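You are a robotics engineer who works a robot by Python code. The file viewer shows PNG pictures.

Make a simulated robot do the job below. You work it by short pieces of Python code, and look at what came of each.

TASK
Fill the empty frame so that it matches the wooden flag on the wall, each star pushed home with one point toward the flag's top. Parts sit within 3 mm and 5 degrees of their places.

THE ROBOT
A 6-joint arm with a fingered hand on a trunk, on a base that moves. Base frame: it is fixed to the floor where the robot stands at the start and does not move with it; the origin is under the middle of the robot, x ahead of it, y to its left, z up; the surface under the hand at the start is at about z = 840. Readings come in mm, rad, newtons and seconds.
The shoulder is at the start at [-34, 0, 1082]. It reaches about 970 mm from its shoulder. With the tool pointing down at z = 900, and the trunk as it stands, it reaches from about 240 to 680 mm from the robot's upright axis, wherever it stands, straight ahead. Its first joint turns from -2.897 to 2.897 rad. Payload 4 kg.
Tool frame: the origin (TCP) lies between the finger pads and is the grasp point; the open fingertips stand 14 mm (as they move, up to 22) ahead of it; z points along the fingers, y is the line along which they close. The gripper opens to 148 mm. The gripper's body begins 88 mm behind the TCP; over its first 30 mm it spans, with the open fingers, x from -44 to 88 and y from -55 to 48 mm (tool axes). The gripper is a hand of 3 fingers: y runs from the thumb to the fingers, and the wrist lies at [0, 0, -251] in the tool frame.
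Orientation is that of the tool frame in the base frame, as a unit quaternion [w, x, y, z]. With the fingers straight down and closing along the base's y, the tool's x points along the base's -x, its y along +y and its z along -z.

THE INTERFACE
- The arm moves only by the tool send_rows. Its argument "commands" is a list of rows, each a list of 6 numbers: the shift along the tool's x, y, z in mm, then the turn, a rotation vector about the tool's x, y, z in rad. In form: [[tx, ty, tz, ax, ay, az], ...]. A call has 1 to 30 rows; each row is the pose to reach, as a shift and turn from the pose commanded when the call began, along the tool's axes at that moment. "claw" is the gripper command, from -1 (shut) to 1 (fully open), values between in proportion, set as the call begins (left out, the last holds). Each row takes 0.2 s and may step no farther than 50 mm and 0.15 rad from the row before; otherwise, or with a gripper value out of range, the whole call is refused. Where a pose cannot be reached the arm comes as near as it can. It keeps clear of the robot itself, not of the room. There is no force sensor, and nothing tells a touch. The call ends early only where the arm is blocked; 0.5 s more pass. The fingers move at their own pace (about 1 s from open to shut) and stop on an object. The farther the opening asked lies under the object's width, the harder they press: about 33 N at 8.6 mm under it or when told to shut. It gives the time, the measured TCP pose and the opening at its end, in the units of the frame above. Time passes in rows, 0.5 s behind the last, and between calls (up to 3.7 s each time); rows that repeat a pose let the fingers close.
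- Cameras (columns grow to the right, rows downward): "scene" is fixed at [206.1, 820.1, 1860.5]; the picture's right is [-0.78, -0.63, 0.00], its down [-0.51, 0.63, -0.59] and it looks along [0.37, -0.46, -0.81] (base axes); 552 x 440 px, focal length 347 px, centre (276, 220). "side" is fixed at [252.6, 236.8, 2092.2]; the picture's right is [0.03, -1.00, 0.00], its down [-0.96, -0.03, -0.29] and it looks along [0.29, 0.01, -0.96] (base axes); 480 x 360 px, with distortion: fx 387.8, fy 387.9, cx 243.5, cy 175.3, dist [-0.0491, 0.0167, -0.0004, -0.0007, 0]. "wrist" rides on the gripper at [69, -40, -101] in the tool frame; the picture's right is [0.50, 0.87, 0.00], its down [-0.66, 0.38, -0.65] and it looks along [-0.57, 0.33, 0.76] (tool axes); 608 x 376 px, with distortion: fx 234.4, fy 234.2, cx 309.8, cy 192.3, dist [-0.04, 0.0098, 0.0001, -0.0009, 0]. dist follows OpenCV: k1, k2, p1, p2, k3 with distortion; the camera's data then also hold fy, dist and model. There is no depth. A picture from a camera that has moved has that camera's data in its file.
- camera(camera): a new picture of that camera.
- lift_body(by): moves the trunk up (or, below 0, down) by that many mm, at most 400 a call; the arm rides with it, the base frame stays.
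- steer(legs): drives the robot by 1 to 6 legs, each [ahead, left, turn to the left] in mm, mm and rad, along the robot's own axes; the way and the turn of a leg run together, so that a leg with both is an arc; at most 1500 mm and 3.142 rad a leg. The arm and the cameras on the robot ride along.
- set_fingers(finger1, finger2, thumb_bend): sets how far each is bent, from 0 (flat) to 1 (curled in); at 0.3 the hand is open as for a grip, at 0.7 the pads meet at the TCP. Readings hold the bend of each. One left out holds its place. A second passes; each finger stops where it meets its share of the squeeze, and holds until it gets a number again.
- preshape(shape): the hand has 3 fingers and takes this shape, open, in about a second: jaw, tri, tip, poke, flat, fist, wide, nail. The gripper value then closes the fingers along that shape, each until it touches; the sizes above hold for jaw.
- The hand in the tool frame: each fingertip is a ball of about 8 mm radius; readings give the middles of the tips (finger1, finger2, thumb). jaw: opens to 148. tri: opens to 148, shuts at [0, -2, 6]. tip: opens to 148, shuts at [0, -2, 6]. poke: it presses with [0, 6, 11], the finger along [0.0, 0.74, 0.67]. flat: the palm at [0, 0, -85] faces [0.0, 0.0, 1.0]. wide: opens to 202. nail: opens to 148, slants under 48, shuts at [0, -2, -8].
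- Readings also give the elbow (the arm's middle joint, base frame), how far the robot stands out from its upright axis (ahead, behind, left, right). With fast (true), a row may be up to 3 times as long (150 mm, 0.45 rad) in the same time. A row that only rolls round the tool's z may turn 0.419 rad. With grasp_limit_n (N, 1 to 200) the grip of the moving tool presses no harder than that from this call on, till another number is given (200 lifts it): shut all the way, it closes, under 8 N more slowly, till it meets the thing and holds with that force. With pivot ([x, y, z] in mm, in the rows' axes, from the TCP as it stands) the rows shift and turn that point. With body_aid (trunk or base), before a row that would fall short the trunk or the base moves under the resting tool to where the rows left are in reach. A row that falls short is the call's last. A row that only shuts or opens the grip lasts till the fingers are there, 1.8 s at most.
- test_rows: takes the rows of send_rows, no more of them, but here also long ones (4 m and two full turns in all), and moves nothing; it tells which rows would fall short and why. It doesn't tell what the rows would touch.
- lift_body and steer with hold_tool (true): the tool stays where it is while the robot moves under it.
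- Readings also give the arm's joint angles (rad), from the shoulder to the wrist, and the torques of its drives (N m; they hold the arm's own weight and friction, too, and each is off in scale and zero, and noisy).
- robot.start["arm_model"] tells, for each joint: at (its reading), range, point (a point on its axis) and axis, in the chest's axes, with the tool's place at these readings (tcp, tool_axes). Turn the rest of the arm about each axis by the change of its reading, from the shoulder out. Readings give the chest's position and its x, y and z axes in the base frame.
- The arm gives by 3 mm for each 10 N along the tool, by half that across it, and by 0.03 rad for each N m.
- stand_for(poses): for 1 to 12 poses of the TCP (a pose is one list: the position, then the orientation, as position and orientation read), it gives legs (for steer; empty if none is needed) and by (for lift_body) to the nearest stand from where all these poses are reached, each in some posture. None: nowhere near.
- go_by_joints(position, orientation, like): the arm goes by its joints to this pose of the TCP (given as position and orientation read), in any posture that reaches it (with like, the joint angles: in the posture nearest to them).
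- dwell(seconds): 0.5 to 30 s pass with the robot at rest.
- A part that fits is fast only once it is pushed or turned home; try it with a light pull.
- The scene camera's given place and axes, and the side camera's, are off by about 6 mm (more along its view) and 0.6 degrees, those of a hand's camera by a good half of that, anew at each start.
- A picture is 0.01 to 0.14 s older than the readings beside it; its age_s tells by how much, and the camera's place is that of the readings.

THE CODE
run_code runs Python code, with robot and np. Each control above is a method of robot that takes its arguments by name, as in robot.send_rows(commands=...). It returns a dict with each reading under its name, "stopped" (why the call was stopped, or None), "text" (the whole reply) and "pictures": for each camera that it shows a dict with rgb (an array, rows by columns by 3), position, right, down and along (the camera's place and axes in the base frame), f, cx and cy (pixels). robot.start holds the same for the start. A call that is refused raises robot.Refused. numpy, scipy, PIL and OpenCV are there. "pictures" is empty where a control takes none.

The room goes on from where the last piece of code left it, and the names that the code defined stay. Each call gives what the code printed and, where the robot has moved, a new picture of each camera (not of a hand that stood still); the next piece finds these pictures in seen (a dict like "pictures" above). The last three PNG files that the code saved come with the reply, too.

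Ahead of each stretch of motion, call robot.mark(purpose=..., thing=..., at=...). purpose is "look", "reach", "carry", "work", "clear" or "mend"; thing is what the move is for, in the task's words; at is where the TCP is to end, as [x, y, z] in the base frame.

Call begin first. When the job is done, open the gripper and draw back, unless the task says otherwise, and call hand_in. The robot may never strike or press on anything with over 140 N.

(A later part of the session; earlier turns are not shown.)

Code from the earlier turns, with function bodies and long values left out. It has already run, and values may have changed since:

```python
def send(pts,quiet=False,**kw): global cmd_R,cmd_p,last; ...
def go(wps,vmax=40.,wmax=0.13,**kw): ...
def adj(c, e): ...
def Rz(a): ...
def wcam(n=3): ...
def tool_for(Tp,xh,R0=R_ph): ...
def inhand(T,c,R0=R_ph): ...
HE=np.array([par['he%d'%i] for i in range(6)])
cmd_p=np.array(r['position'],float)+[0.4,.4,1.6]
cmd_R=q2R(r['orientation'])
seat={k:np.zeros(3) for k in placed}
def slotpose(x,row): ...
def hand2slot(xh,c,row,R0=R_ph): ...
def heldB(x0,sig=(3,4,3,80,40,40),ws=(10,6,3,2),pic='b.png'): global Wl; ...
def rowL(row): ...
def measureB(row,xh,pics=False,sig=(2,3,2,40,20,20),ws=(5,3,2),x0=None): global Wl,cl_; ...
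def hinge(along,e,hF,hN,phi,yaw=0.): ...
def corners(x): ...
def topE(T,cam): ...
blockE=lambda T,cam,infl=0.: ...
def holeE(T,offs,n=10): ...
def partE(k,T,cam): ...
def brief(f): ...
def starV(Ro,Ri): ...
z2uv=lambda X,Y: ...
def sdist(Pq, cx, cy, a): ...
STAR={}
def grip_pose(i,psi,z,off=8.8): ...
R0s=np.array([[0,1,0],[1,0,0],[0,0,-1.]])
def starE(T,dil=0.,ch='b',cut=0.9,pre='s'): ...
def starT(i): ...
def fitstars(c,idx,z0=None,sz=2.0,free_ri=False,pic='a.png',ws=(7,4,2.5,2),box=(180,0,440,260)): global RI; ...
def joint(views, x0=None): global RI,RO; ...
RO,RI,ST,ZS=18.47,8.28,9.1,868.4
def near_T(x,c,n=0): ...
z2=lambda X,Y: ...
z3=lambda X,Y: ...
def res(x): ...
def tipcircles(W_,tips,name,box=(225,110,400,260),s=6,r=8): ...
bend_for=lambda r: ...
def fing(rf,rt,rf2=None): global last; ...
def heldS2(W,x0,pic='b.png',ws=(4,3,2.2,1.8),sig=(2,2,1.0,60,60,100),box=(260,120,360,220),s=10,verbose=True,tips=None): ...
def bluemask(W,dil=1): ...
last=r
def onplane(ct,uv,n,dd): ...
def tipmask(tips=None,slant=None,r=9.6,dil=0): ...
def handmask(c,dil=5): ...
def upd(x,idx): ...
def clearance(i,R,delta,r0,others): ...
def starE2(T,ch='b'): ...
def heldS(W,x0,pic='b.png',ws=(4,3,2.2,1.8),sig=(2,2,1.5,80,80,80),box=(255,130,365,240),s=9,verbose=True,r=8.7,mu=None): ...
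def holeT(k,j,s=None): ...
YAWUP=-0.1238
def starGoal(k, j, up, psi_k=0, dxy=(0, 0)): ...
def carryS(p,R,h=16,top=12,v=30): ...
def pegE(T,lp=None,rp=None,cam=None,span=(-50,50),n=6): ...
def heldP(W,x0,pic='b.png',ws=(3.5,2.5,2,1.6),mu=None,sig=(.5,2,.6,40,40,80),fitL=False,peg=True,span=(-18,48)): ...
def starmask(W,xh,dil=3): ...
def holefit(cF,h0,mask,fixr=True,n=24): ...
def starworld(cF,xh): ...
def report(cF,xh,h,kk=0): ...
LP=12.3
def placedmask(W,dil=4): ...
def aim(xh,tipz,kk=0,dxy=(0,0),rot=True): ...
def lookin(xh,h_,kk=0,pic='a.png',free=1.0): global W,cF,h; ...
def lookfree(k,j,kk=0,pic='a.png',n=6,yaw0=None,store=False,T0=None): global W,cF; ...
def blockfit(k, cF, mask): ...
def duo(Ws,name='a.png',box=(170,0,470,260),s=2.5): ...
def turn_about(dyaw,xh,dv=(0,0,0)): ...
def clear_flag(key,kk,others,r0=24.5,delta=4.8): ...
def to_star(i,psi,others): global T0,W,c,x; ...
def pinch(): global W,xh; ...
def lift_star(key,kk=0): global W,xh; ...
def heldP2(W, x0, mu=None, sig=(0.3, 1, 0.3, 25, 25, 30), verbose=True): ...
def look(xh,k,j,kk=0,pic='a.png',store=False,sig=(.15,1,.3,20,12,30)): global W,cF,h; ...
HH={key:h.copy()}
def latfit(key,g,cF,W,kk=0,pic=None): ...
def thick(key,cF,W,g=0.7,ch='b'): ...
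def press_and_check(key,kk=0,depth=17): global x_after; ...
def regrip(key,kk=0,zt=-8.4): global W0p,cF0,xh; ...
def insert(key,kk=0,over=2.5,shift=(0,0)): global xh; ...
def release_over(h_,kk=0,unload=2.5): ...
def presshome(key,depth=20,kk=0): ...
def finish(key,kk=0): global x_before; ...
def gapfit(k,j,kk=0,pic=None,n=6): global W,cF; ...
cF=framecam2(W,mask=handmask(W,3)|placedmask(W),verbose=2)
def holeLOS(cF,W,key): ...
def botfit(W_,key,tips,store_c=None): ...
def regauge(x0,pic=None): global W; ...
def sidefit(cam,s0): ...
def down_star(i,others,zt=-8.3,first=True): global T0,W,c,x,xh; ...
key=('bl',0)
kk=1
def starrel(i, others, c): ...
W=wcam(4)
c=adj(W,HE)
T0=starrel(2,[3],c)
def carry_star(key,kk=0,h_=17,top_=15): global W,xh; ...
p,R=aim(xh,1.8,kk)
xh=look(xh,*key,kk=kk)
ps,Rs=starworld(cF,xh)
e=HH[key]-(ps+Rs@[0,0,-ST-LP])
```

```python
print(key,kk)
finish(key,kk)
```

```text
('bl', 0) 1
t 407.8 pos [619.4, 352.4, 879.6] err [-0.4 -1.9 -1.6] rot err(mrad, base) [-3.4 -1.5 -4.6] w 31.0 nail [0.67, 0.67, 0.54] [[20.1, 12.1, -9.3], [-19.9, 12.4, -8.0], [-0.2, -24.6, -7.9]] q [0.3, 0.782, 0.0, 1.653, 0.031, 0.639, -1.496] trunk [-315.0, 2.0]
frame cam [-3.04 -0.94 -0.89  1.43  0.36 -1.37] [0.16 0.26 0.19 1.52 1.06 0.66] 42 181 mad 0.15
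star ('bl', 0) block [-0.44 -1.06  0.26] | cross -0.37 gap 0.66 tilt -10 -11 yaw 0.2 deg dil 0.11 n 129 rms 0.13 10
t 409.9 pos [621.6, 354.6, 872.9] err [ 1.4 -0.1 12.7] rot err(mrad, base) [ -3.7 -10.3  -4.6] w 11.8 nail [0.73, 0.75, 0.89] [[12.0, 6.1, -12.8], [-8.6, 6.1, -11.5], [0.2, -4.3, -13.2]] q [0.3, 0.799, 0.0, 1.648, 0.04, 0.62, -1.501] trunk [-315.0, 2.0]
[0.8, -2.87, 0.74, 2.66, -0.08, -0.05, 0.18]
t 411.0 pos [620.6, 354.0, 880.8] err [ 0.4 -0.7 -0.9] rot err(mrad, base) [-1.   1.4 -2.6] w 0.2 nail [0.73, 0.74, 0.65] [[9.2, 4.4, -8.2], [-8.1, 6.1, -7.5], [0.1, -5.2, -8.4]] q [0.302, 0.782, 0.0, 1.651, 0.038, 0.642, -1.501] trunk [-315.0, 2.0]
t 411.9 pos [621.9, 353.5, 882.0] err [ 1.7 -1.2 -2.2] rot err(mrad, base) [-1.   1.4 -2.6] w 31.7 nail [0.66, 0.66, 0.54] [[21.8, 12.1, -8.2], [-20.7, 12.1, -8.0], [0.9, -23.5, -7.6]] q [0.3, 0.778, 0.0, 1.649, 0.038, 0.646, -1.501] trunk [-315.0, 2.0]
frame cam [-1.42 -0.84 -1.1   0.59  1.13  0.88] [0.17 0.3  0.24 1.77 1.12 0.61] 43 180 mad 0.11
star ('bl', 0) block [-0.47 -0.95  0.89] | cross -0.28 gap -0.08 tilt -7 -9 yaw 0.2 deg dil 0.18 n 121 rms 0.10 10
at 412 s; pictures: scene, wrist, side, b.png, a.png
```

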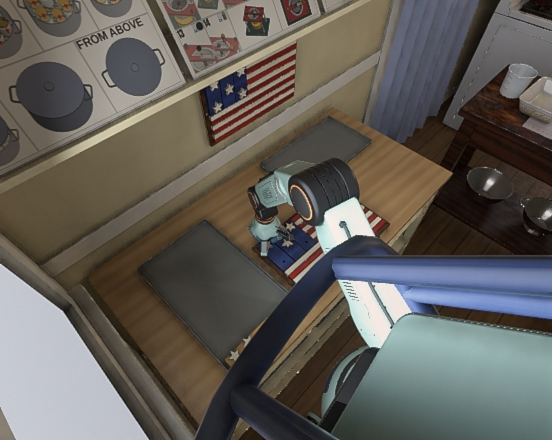

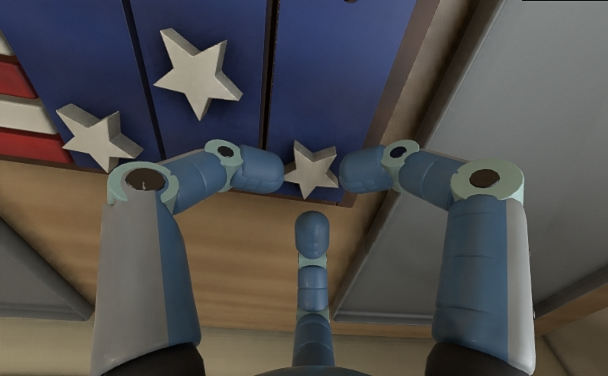

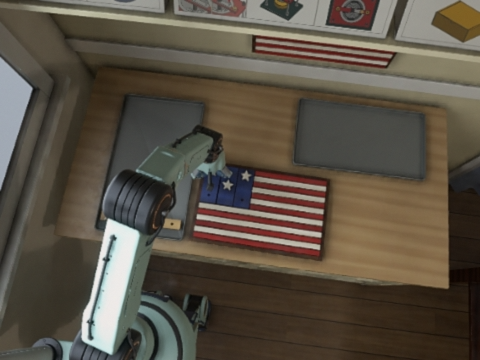

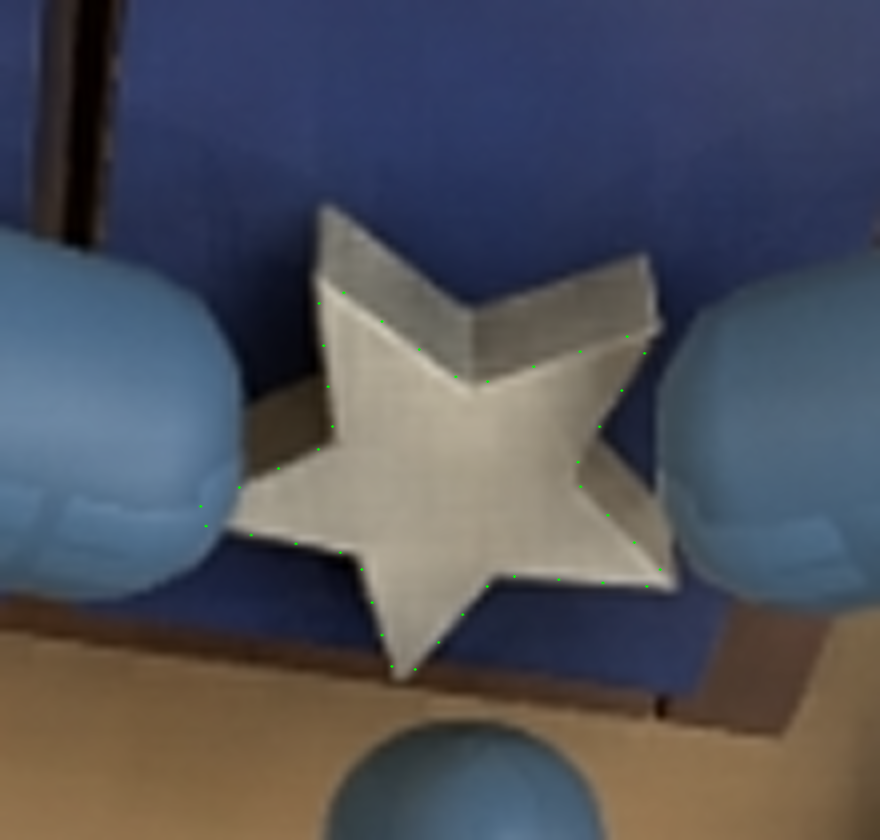

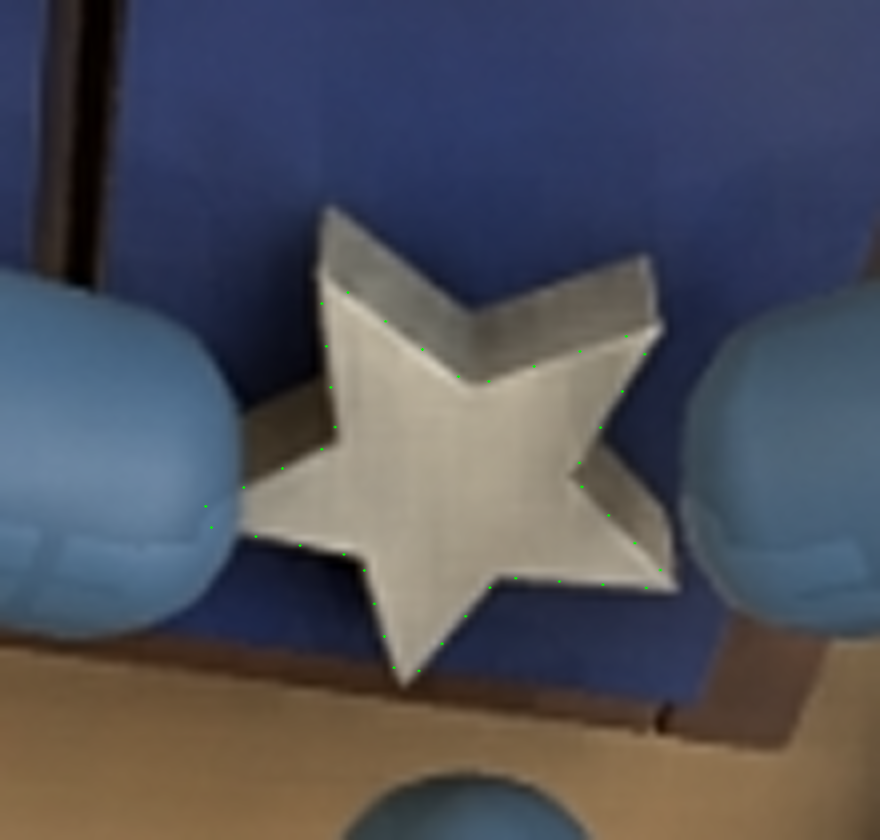

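```python
import inspect
print(STAR, seat)
key=('br',1);kk=1
to_star(3,-6,[4])
```

```text
{0: None, 1: array([447.83611336, 526.33288041,  46.6826772 ]), 2: array([452.49180703, 579.08037272,  25.82436032]), 3: array([456.71256386, 629.82254813,  12.12258763]), 4: array([462.5, 679.8,  66.2])} {9: array([-0.43328055,  0.03816334, -0.36993712]), 11: array([-0.15684838, -0.19101746, -0.35984776]), 10: array([-0.31218068, -0.22997547,  0.58608093]), 13: array([-0.06247054,  0.03688874, -0.10858833]), 12: array([ 0.14584153, -0.21527508,  0.30077005]), 8: array([-0.43170136,  0.45289097,  0.57988087]), 1: array([-0.35095264,  0.31401207, -1.64494791]), 3: array([ 0.43844882,  0.18487823, -0.09741377]), 5: array([-0.07744923,  0.03757069,  4.00958987]), 7: array([-0.00047635,  0.155676  ,  3.22907277]), 6: array([-0.00039549, -0.12164098,  0.12852871]), 2: array([-0.10984937, -0.07839701,  1.70509111]), 'br': array([-0.59734942,  0.39724066,  0.119156  ]), 'bm': array([-0.18573017,  0.59821611,  0.08775038]), 'bl': array([-0.47351989, -0.95198642,  0.88902808]), 4: array([ 0.2993553 , -0.00765177,  0.21469304])}
t 414.5 pos [458.8, 634.2, 873.9] err [ 0.4 -1.  -2.2] rot err(mrad, base) [ 0.1  2.  -5.3] w 32.3 nail [0.66, 0.66, 0.55] [[21.8, 12.1, -8.2], [-20.7, 12.1, -8.0], [0.9, -23.5, -7.6]] q [-0.312, 0.536, 0.0, 2.306, -0.093, 0.234, -1.11] trunk [-315.0, 2.0]
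z 868.49 dil -0.02 ri 8.28 [457.34 630.61  12.25 461.69 682.25  67.84] sd [1.39 0.1  0.   0.92 0.38 0.12] n 160 rms 0.16 edges 18
[ 2.09807968 -4.69301221  7.20113618  0.96058697 -2.0976417  -9.2010006 ]
at 414 s; pictures: scene, wrist, side, a.png
```

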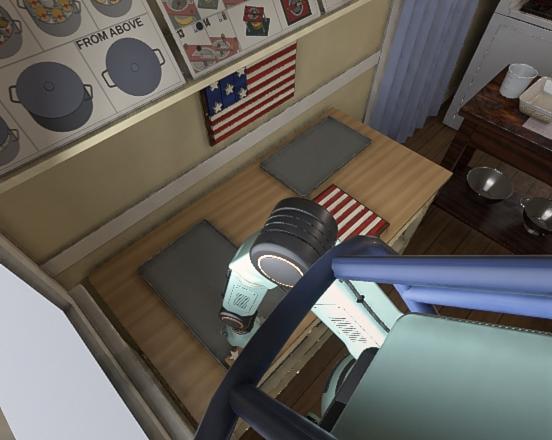

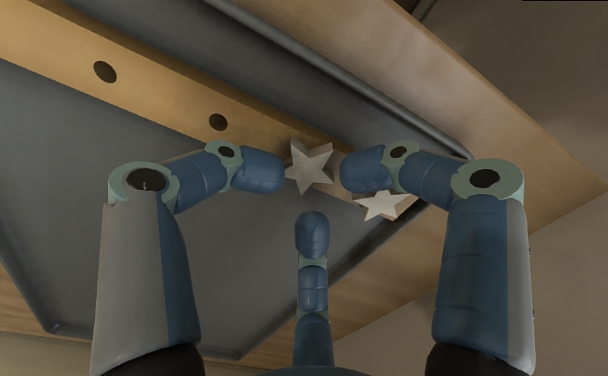

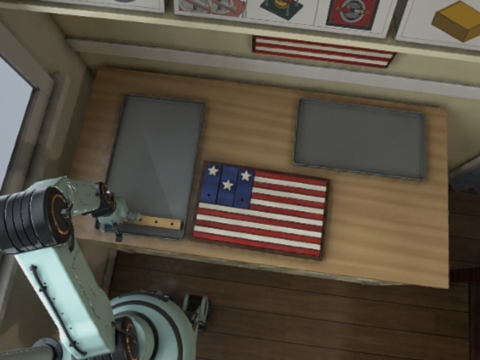

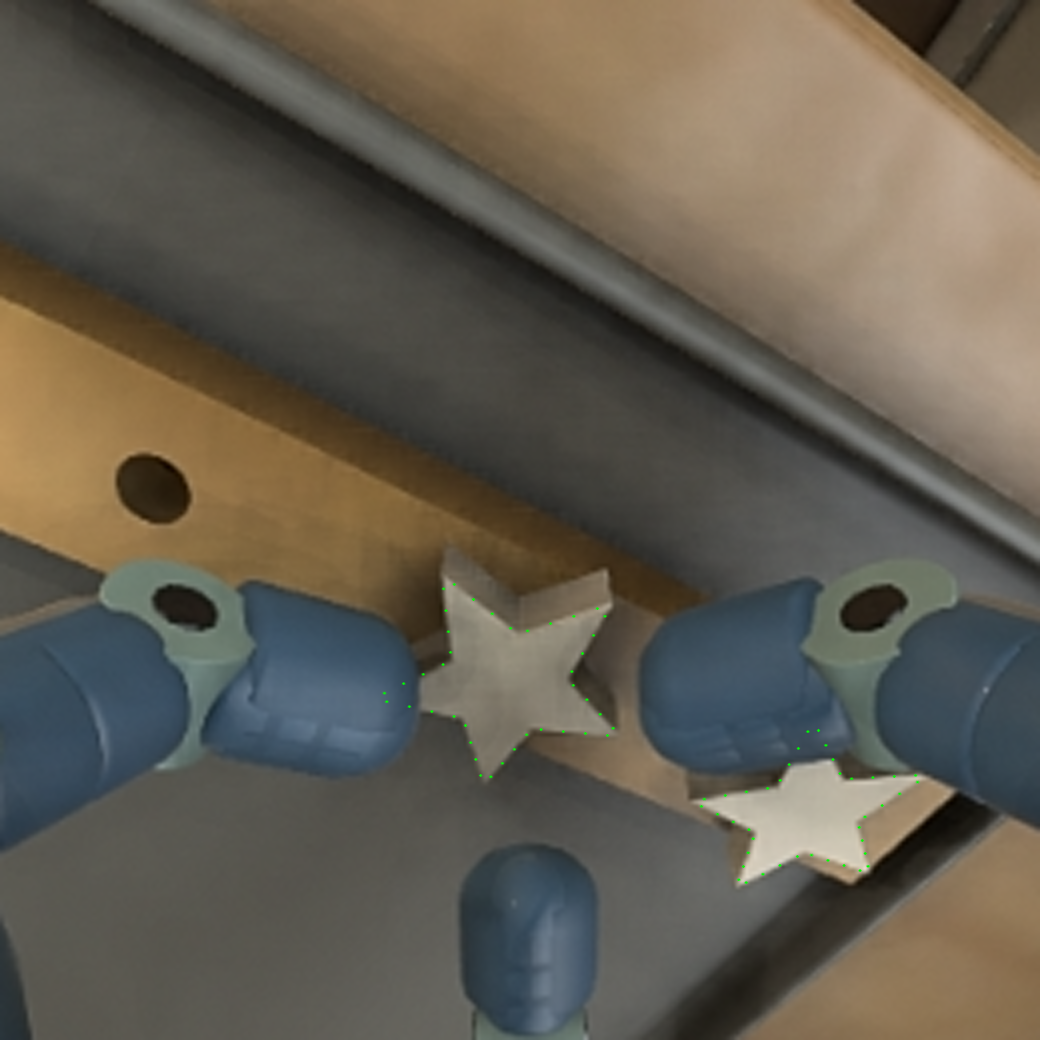

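```python
ok=down_star(3,[4]); print(ok,xh)
```

```text
[ -2.65956864   0.10028529 -15.50116948]
t 415.4 pos [455.0, 634.8, 859.4] err [-0.8 -0.5 -1.2] rot err(mrad, base) [ 3.3  3.9 -4.5] w 32.3 nail [0.66, 0.66, 0.55] [[21.8, 12.1, -8.2], [-20.7, 12.1, -8.0], [0.9, -23.5, -7.6]] q [-0.314, 0.579, 0.0, 2.307, -0.113, 0.188, -1.096] trunk [-315.0, 2.0]
z 868.26 dil -0.07 ri 8.28 [456.87 628.86  12.18 461.06 679.91  67.76] sd [0.56 0.05 0.   0.45 0.18 0.12] n 197 rms 0.27 edges 20
[ 0.32 -4.9  -9.44 -0.29 -2.39  0.16]
False [ 0.31510893 -4.89836896 -9.4357955  -0.28895979 -2.38630004  0.16473581]
at 415 s; pictures: scene, wrist, side
```

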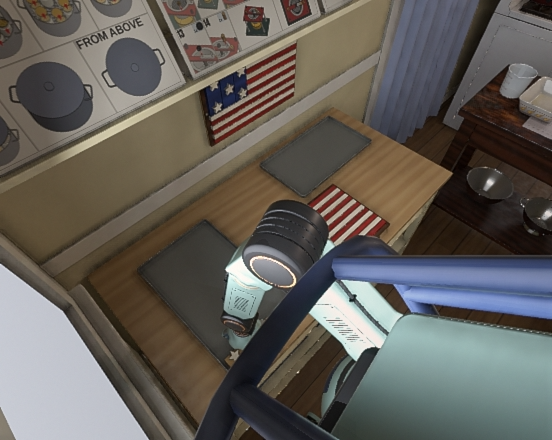

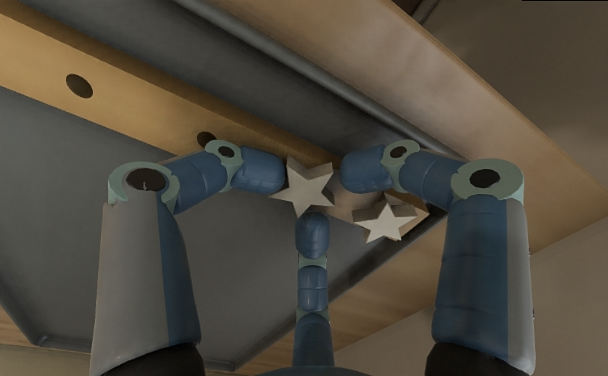

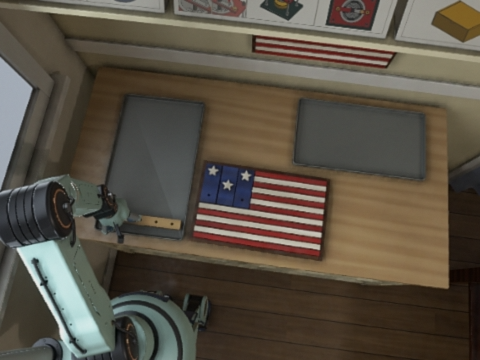

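```python
pinch(); print(xh)
```

```text
t 416.7 pos [454.6, 634.9, 859.2] err [-1.2 -0.4 -1.4] rot err(mrad, base) [ 3.3  3.9 -4.5] w 22.5 nail [0.71, 0.71, 0.56] [[15.2, 9.1, -9.2], [-13.3, 8.8, -8.9], [-0.3, -19.9, -7.6]] q [-0.314, 0.579, 0.0, 2.307, -0.113, 0.188, -1.096] trunk [-315.0, 2.0]
star in hand [ -0.4   -3.85  -9.74 -18.87 -14.98   9.86] n 101 rms 0.08 s0:13/-0.14 s1:6/0.05 s2:14/-0.01 s3:17/0.03 s6:13/0.03 s7:9/-0.09 s9:5/-0.03 b2:12/0.07 b3:12/0.02
[ -0.40423868  -3.84520928  -9.73670056 -18.86924122 -14.97865504   9.86124306]
at 417 s; pictures: scene, wrist, side, b.png
```

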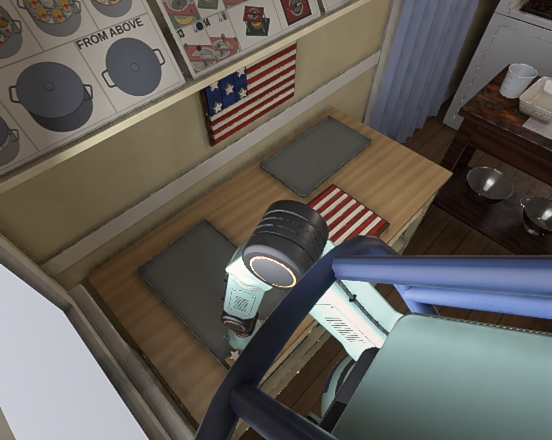

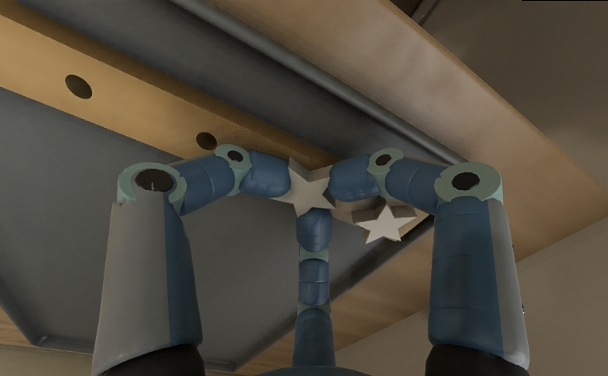

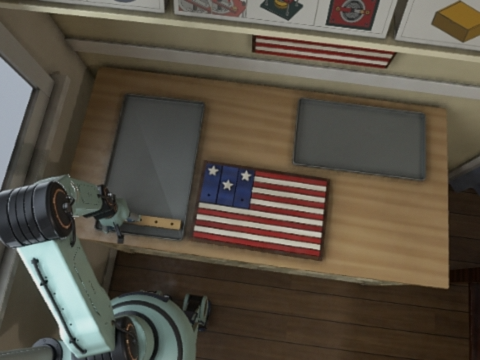

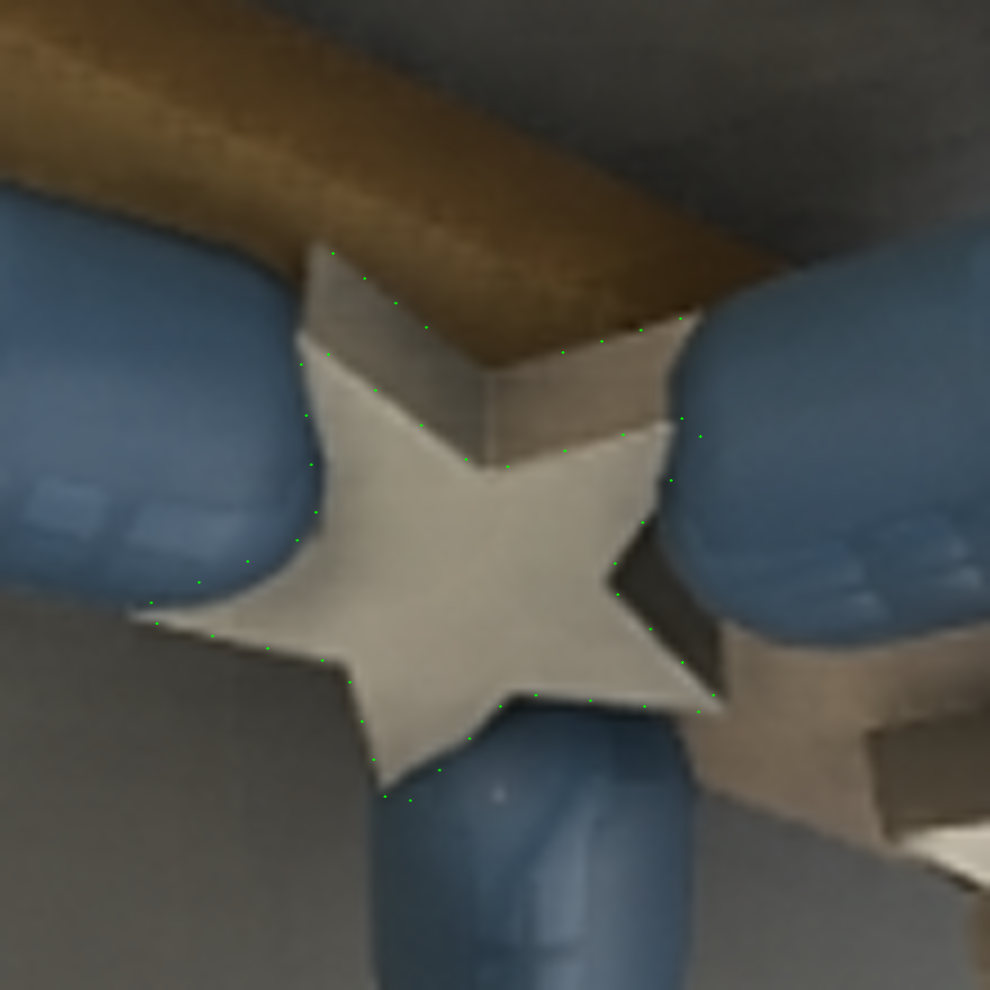

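```python
lift_star(key,kk); print(xh)
if np.hypot(*xh[3:5])<90:
    carry_star(key,kk)
```

```text
t 418.0 pos [456.0, 634.8, 881.2] err [ 0.2 -0.5 -2.4] rot err(mrad, base) [ 3.3  3.9 -4.5] w 22.2 nail [0.71, 0.71, 0.56] [[15.4, 8.7, -10.4], [-14.4, 8.1, -9.3], [-0.3, -19.9, -7.6]] q [-0.314, 0.515, 0.0, 2.318, -0.089, 0.243, -1.119] trunk [-315.0, 2.0]
star in hand [ -0.44  -4.17  -9.83 -56.33  -7.82   8.19] n 103 rms 0.17 s0:14/-0.28 s1:7/0.04 s2:15/0.01 s3:17/0.03 s6:11/0.08 s7:8/-0.14 s9:7/-0.12 b2:12/0.13 b3:12/0.06
[ -0.43900998  -4.17382798  -9.83435377 -56.32842185  -7.81520342   8.18720893]
t 421.5 pos [530.1, 253.6, 882.7] err [-0.3 -2.7 -1.3] rot err(mrad, base) [-1.2 -1.7 -1.9] w 21.9 nail [0.71, 0.71, 0.56] [[15.5, 7.5, -9.0], [-14.4, 8.1, -9.3], [-0.3, -19.9, -7.6]] q [0.52, 0.721, 0.0, 1.801, -0.038, 0.555, -1.676] trunk [-315.0, 2.0]
star in hand [ -0.13  -4.3   -9.91 -35.7   -0.21   7.65] n 96 rms 0.11 s0:14/-0.09 s1:5/-0.15 s2:12/-0.07 s3:16/0.05 s6:10/0.07 s7:8/-0.10 s9:7/0.01 b2:12/0.07 b3:12/0.05
star in hand [ -0.03  -4.29 -10.06 -34.23 -10.69   8.99  -0.06   0.04  12.3 ] n 76 rms 0.05 s2:12/-0.01 s3:16/0.01 s6:10/-0.01 s7:7/0.00 s9:7/0.02 b2:12/0.02 b3:12/-0.01
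star in hand [ -0.02  -4.3  -10.07 -34.51 -11.7    9.12  -0.07   0.04  12.3 ] n 76 rms 0.05 s2:12/-0.01 s3:16/0.01 s6:10/-0.01 s7:7/0.00 s9:7/0.02 b2:12/0.01 b3:12/-0.01
frame cam [-2.16 -0.79  1.12  1.33 -0.74  1.63] [0.26 0.22 0.19 1.29 1.05 0.53] 0 438 mad 0.10
hole [0.2  0.29] r 4.25 n 9 rms 0.25
peg tip - hole (up,left,z) [ 1.78 -2.53  4.7 ] | star bottom [ 1.82 -2.26 17.  ] | rot [-22.   3.  -3.]
at 421 s; pictures: scene, wrist, side, b.png, a.png
```

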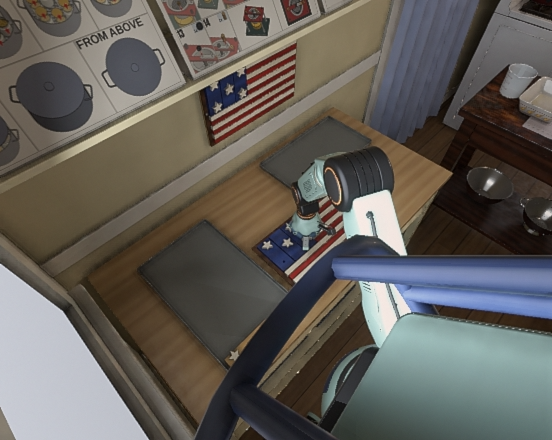

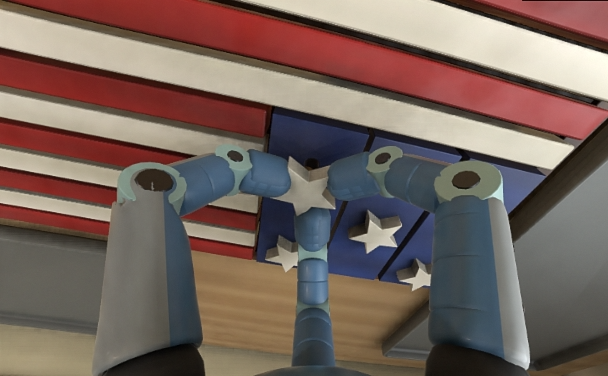

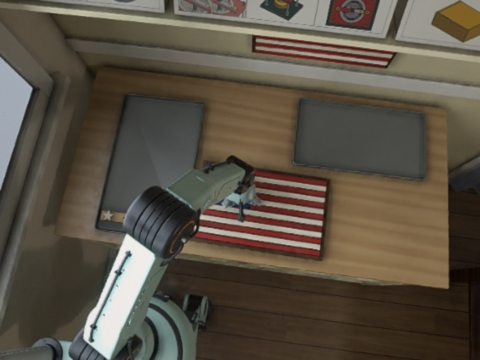

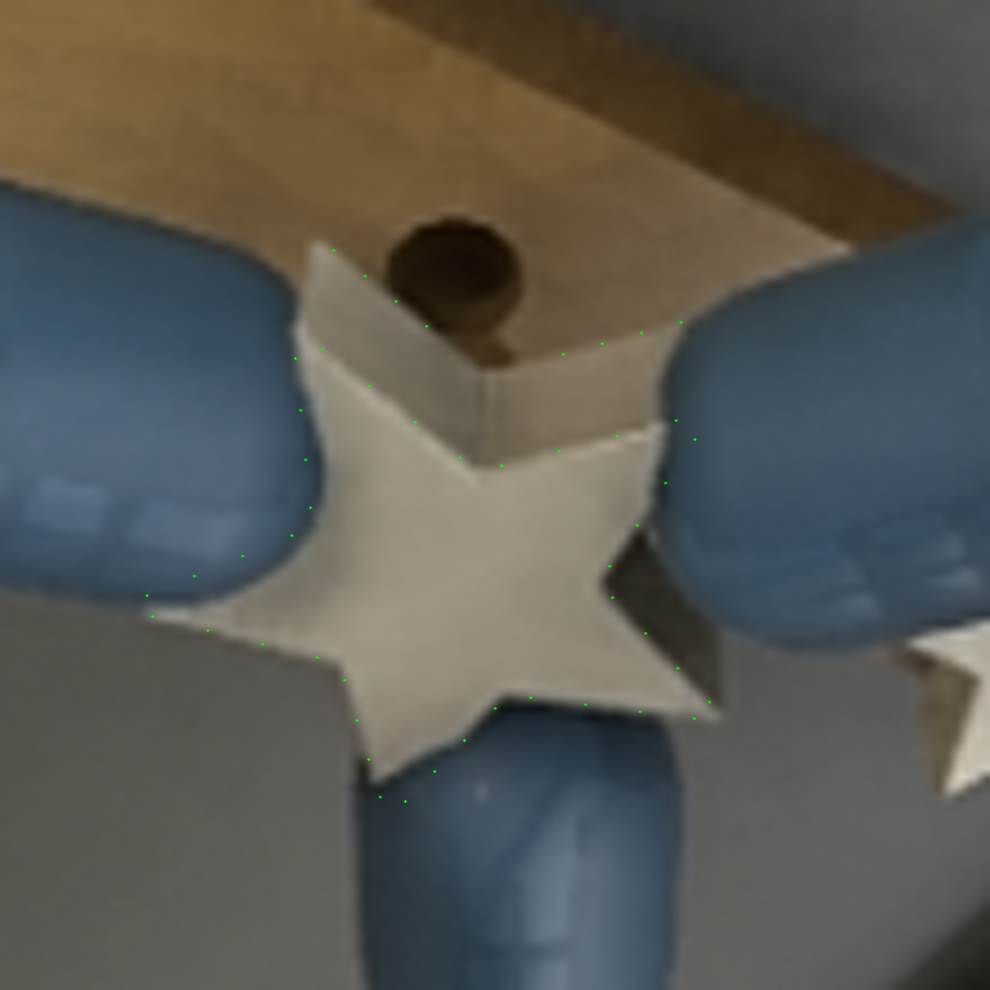

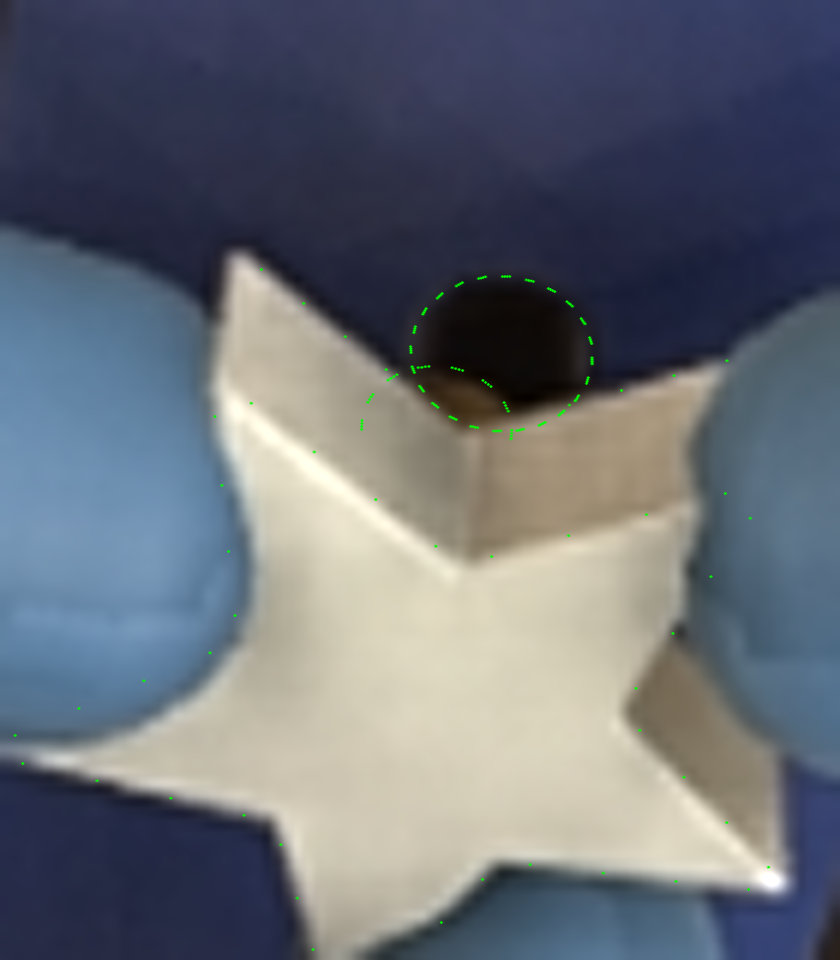

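```python
p,R=aim(xh,1.8,kk); send([(p,R)]); xh=look(xh,*key,kk=kk)
```

```text
t 422.1 pos [529.9, 257.2, 880.0] err [ 1.  -1.6 -1.2] rot err(mrad, base) [-4.7  2.3 -5.1] w 21.9 nail [0.71, 0.71, 0.56] [[15.5, 7.5, -9.0], [-14.4, 8.1, -9.3], [-0.3, -19.9, -7.6]] q [0.525, 0.726, 0.0, 1.801, -0.005, 0.559, -1.71] trunk [-315.0, 2.0]
star in hand [ -0.03  -4.31 -10.06 -35.63  -7.72   7.66  -0.05   0.04  12.3 ] n 76 rms 0.06 s2:12/-0.00 s3:16/0.00 s6:10/-0.01 s7:7/0.01 s9:7/0.00 b2:12/0.01 b3:12/0.00
frame cam [-1.62 -0.22 -0.24  1.25 -0.46 -0.19] [0.27 0.21 0.2  1.28 1.05 0.53] 0 427 mad 0.08
peg tip - hole (up,left,z) [ 0.05 -0.09  2.05] | star bottom [ 0.13 -0.08 14.35] | rot [-1.  6. -2.]
at 422 s; pictures: scene, wrist, side, a.png
```

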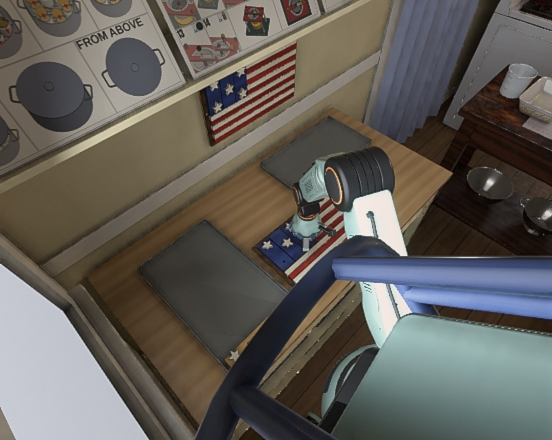

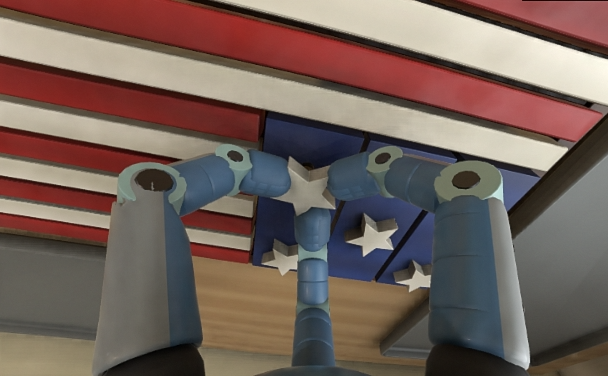

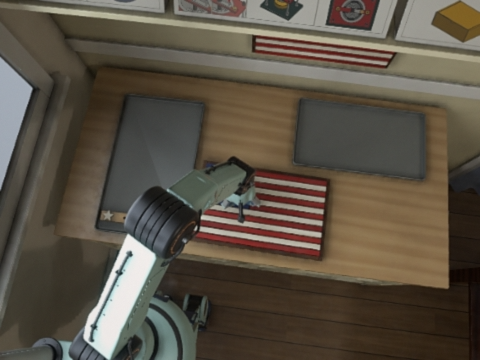

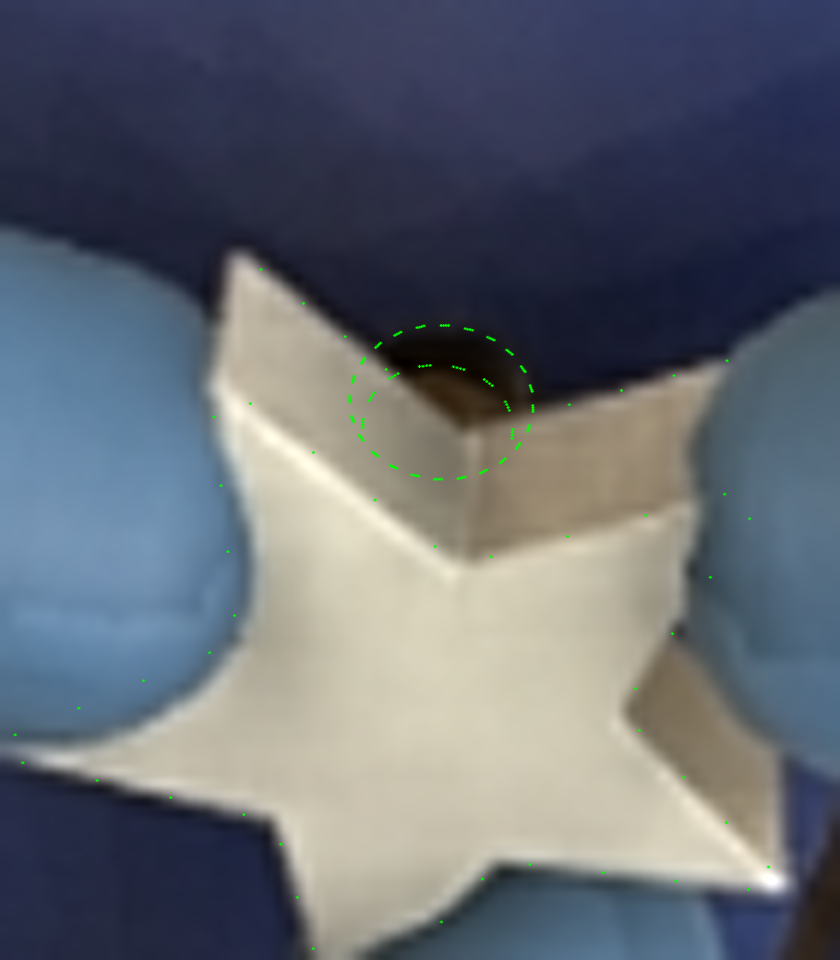

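```python
ok=insert(key,kk); print(ok)
```

```text
t 423.1 pos [527.4, 258.5, 873.7] err [-1.5 -0.4 -1. ] rot err(mrad, base) [-3.2 -0.1 -5. ] w 21.9 nail [0.71, 0.71, 0.56] [[15.5, 7.5, -9.0], [-14.4, 8.1, -9.3], [0.0, -21.5, -7.7]] q [0.524, 0.737, 0.0, 1.801, -0.005, 0.546, -1.709] trunk [-315.0, 2.0]
star in hand [ -0.05  -4.78 -11.34 -72.18  13.86  -3.09  -0.02   0.05  12.3 ] n 81 rms 0.07 s2:12/0.00 s3:17/-0.00 s6:16/-0.00 s7:8/0.00 s9:5/0.00 b2:11/0.02 b3:12/0.00
frame cam [-1.83  0.85 -0.8   3.11  0.36  1.16] [0.26 0.21 0.2  1.29 1.05 0.53] 0 422 mad 0.09
peg tip - hole (up,left,z) [-0.81  0.74 -2.8 ] | star bottom [-0.6   0.23  9.49] | rot [42. 17.  8.]
torques [0.67, -18.99, 0.6, -4.57, 0.21, -0.37, 0.15]
NOT IN
False
at 423 s; pictures: scene, wrist, side
```

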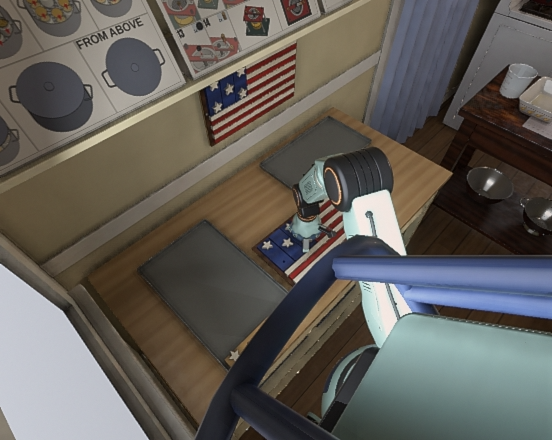

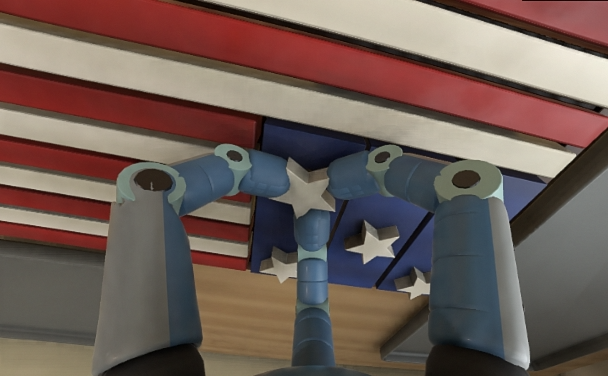

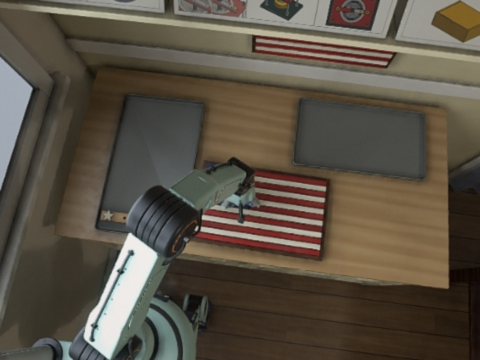

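```python
brief(insert)
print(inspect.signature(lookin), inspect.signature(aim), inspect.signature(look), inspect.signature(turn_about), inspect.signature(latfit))
xh=look(xh,*key,kk=kk)
```

```text
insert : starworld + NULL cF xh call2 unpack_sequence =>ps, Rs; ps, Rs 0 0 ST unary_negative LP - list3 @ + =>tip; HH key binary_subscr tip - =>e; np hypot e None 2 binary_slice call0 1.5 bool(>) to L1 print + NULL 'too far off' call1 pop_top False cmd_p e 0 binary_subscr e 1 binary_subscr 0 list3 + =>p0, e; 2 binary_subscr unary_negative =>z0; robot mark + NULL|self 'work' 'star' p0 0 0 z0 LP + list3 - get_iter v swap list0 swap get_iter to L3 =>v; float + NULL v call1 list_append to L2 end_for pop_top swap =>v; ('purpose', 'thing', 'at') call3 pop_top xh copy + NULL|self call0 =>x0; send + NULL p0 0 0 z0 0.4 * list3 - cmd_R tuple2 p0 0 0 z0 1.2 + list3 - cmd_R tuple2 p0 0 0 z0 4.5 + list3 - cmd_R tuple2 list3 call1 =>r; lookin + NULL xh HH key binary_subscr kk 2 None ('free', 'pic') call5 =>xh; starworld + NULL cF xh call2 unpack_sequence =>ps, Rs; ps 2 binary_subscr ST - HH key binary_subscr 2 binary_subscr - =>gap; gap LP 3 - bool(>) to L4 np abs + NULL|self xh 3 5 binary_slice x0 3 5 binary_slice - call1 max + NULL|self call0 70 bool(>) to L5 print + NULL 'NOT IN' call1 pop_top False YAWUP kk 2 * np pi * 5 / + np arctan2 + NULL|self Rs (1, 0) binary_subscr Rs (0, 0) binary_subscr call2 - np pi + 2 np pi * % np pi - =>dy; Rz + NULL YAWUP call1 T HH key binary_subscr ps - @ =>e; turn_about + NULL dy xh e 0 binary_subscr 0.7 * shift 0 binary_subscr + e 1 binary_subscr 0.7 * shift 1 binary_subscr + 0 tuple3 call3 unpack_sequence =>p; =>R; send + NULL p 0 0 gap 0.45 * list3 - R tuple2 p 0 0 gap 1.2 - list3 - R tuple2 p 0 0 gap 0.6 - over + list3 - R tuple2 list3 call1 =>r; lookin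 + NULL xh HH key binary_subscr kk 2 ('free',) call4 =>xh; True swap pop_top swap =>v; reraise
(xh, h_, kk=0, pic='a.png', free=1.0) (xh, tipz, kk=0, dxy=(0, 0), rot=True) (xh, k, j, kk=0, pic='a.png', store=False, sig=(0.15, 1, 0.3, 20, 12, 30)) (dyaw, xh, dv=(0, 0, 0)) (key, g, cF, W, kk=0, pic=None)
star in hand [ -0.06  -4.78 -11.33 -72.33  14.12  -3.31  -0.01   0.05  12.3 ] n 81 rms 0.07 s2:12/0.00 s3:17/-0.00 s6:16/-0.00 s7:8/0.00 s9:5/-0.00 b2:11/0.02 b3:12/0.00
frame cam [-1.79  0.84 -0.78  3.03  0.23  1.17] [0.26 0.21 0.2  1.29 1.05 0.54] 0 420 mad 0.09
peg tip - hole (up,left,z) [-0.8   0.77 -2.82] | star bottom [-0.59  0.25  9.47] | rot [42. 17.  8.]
at 423 s; pictures: a.png
```

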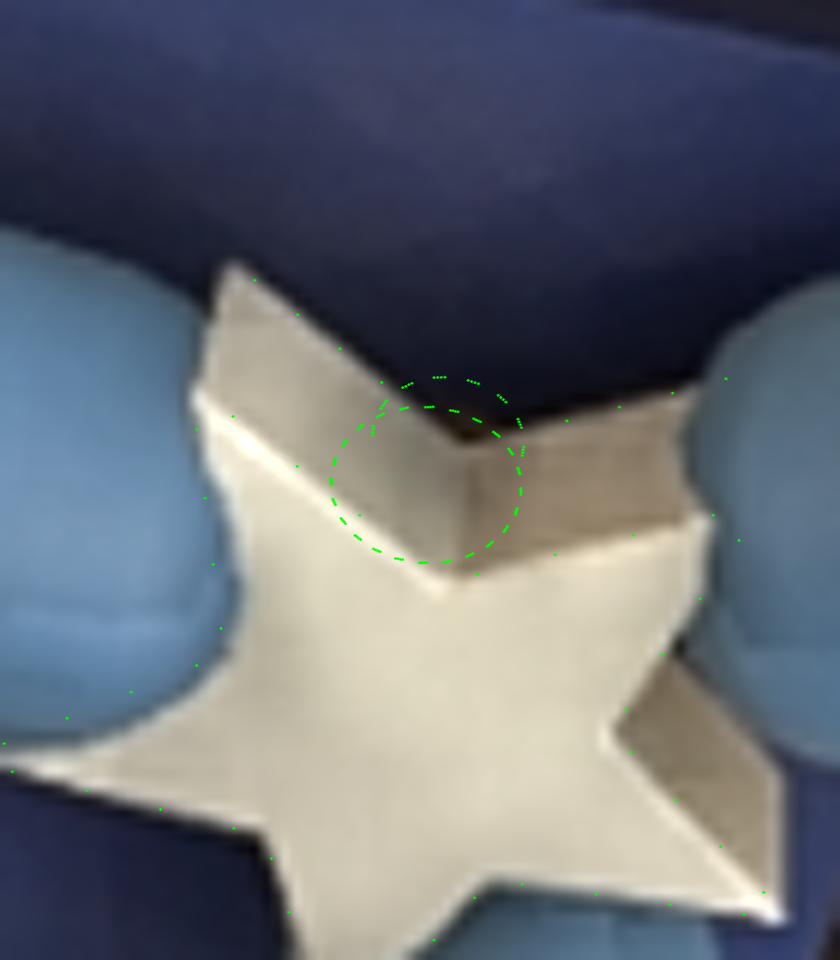

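```python
p,R=aim(xh,-2.8,kk); print(p-cmd_p); send([(p,R)]); xh=look(xh,*key,kk=kk); print(last['torques'] if 'torques' in last else last.keys())
```

```text
[ 0.61040698 -0.4481437  -0.1082722 ]
t 423.6 pos [527.7, 258.9, 873.6] err [-1.8  0.5 -1. ] rot err(mrad, base) [ 1.  -0.2  3.5] w 21.7 nail [0.71, 0.71, 0.56] [[16.0, 7.6, -9.4], [-14.4, 8.1, -9.3], [0.0, -21.5, -7.7]] q [0.51, 0.728, 0.0, 1.829, -0.063, 0.501, -1.642] trunk [-315.0, 2.0]
star in hand [ -0.03  -4.78 -11.22 -68.37  15.22  -7.2   -0.06   0.06  12.3 ] n 85 rms 0.13 s2:13/-0.01 s3:17/0.01 s6:16/-0.01 s7:9/0.00 s9:6/0.01 b2:12/0.09 b3:12/-0.01
frame cam [-1.73 -0.6  -0.92  3.38  1.71 -1.73] [0.26 0.21 0.2  1.34 1.03 0.51] 0 424 mad 0.10
peg tip - hole (up,left,z) [-0.6   0.67 -2.82] | star bottom [-0.54  0.65  9.48] | rot [ 1.  5. 11.]
dict_keys(['stopped', 'text', 'time', 'position', 'orientation', 'gripper_width', 'shape', 'bend', 'fingertips', 'joint angles', 'joint torques', 'elbow', "joints allow a turn about the tool's z of", 'trunk travel left (down, up)', 'robot x, y, heading', 'stands out', 'chest position', 'chest axes', 'pictures'])
at 424 s; pictures: scene, wrist, side, a.png
```

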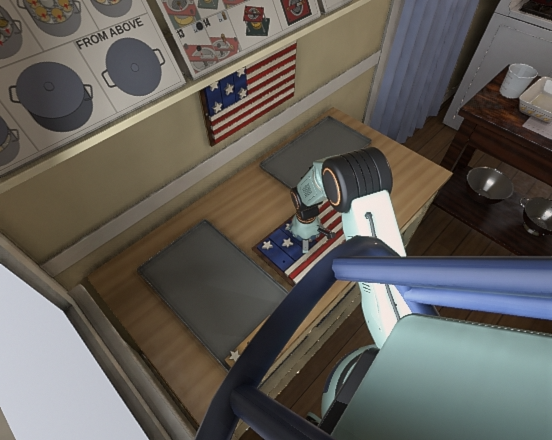

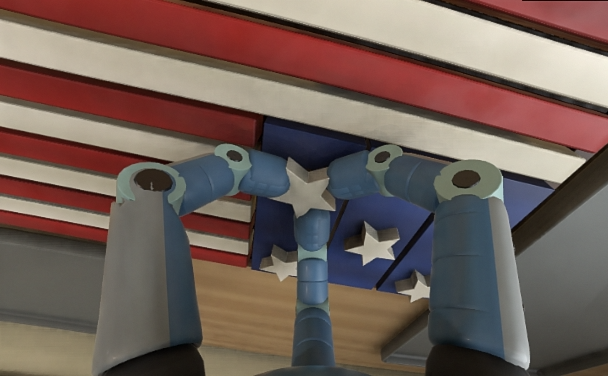

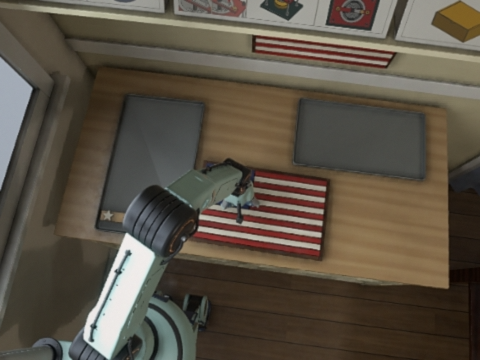

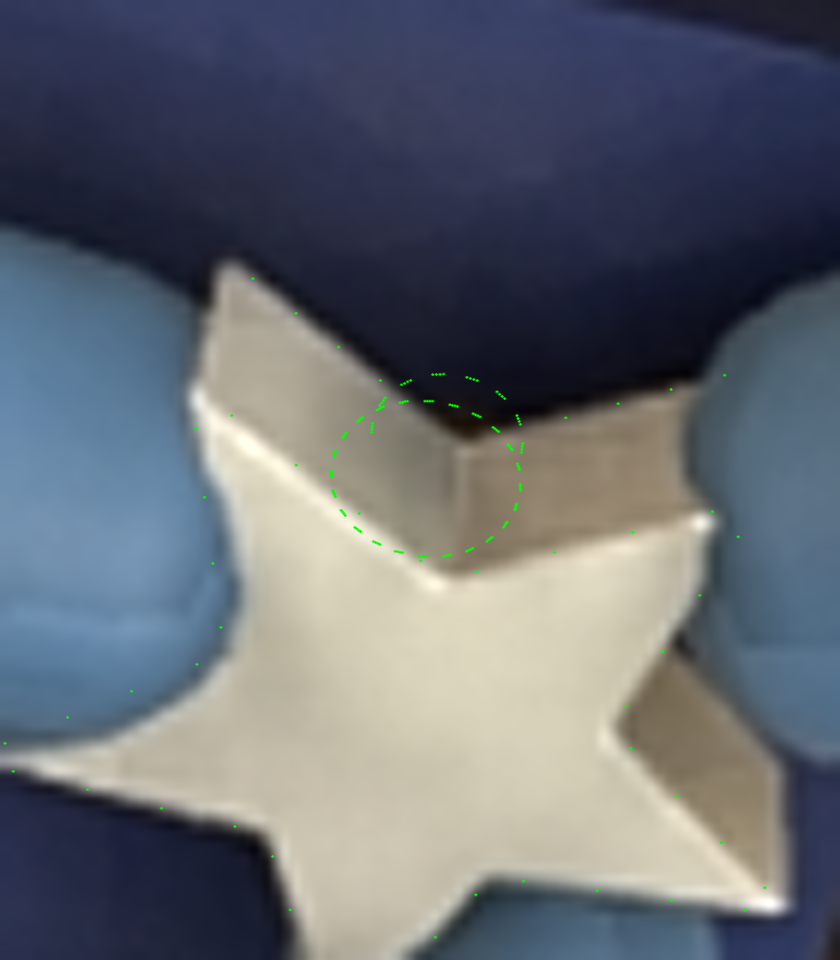

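```python
ps,Rs=starworld(cF,xh)
dy=(YAWUP+kk*2*np.pi/5-np.arctan2(Rs[1,0],Rs[0,0])+np.pi)%(2*np.pi)-np.pi
e=Rz(YAWUP).T@(HH[key]-ps); print(dy,e)
p,R=turn_about(dy,xh,(e[0]*.9,e[1]*.9,0))
send([(p-[0,0,1.5],R),(p-[0,0,4.0],R)])
xh=lookin(xh,HH[key],kk,free=2)
```

```text
-0.011478076806853643 [  0.48996405  -0.64245449 -18.57490272]
t 424.3 pos [528.5, 258.2, 870.4] err [-1.4  0.4 -0.2] rot err(mrad, base) [ 1.3  1.1 -1.6] w 21.8 nail [0.71, 0.71, 0.56] [[16.0, 7.6, -9.4], [-14.4, 8.1, -9.3], [0.0, -21.5, -7.7]] q [0.51, 0.737, 0.0, 1.824, -0.065, 0.496, -1.625] trunk [-315.0, 2.0]
star in hand [ -0.01  -4.66 -10.87 -74.54  40.08 -31.53   0.06   0.1   12.3 ] n 81 rms 0.06 s2:13/-0.00 s3:15/0.00 s6:16/-0.00 s7:7/0.00 s9:7/0.00 b2:11/0.02 b3:12/-0.00
frame cam [-2.03 -1.16 -1.13  3.46 -0.19  0.37] [0.25 0.21 0.18 1.32 1.   0.5 ] 0 428 mad 0.09
peg tip - hole (up,left,z) [-0.46  0.22 -7.08] | star bottom [-0.14  0.05  5.21] | rot [14. 25. 17.]
torques [0.14, -19.22, 0.73, -6.1, 0.16, -0.96, 0.19]
at 424 s; pictures: scene, wrist, side, a.png
```

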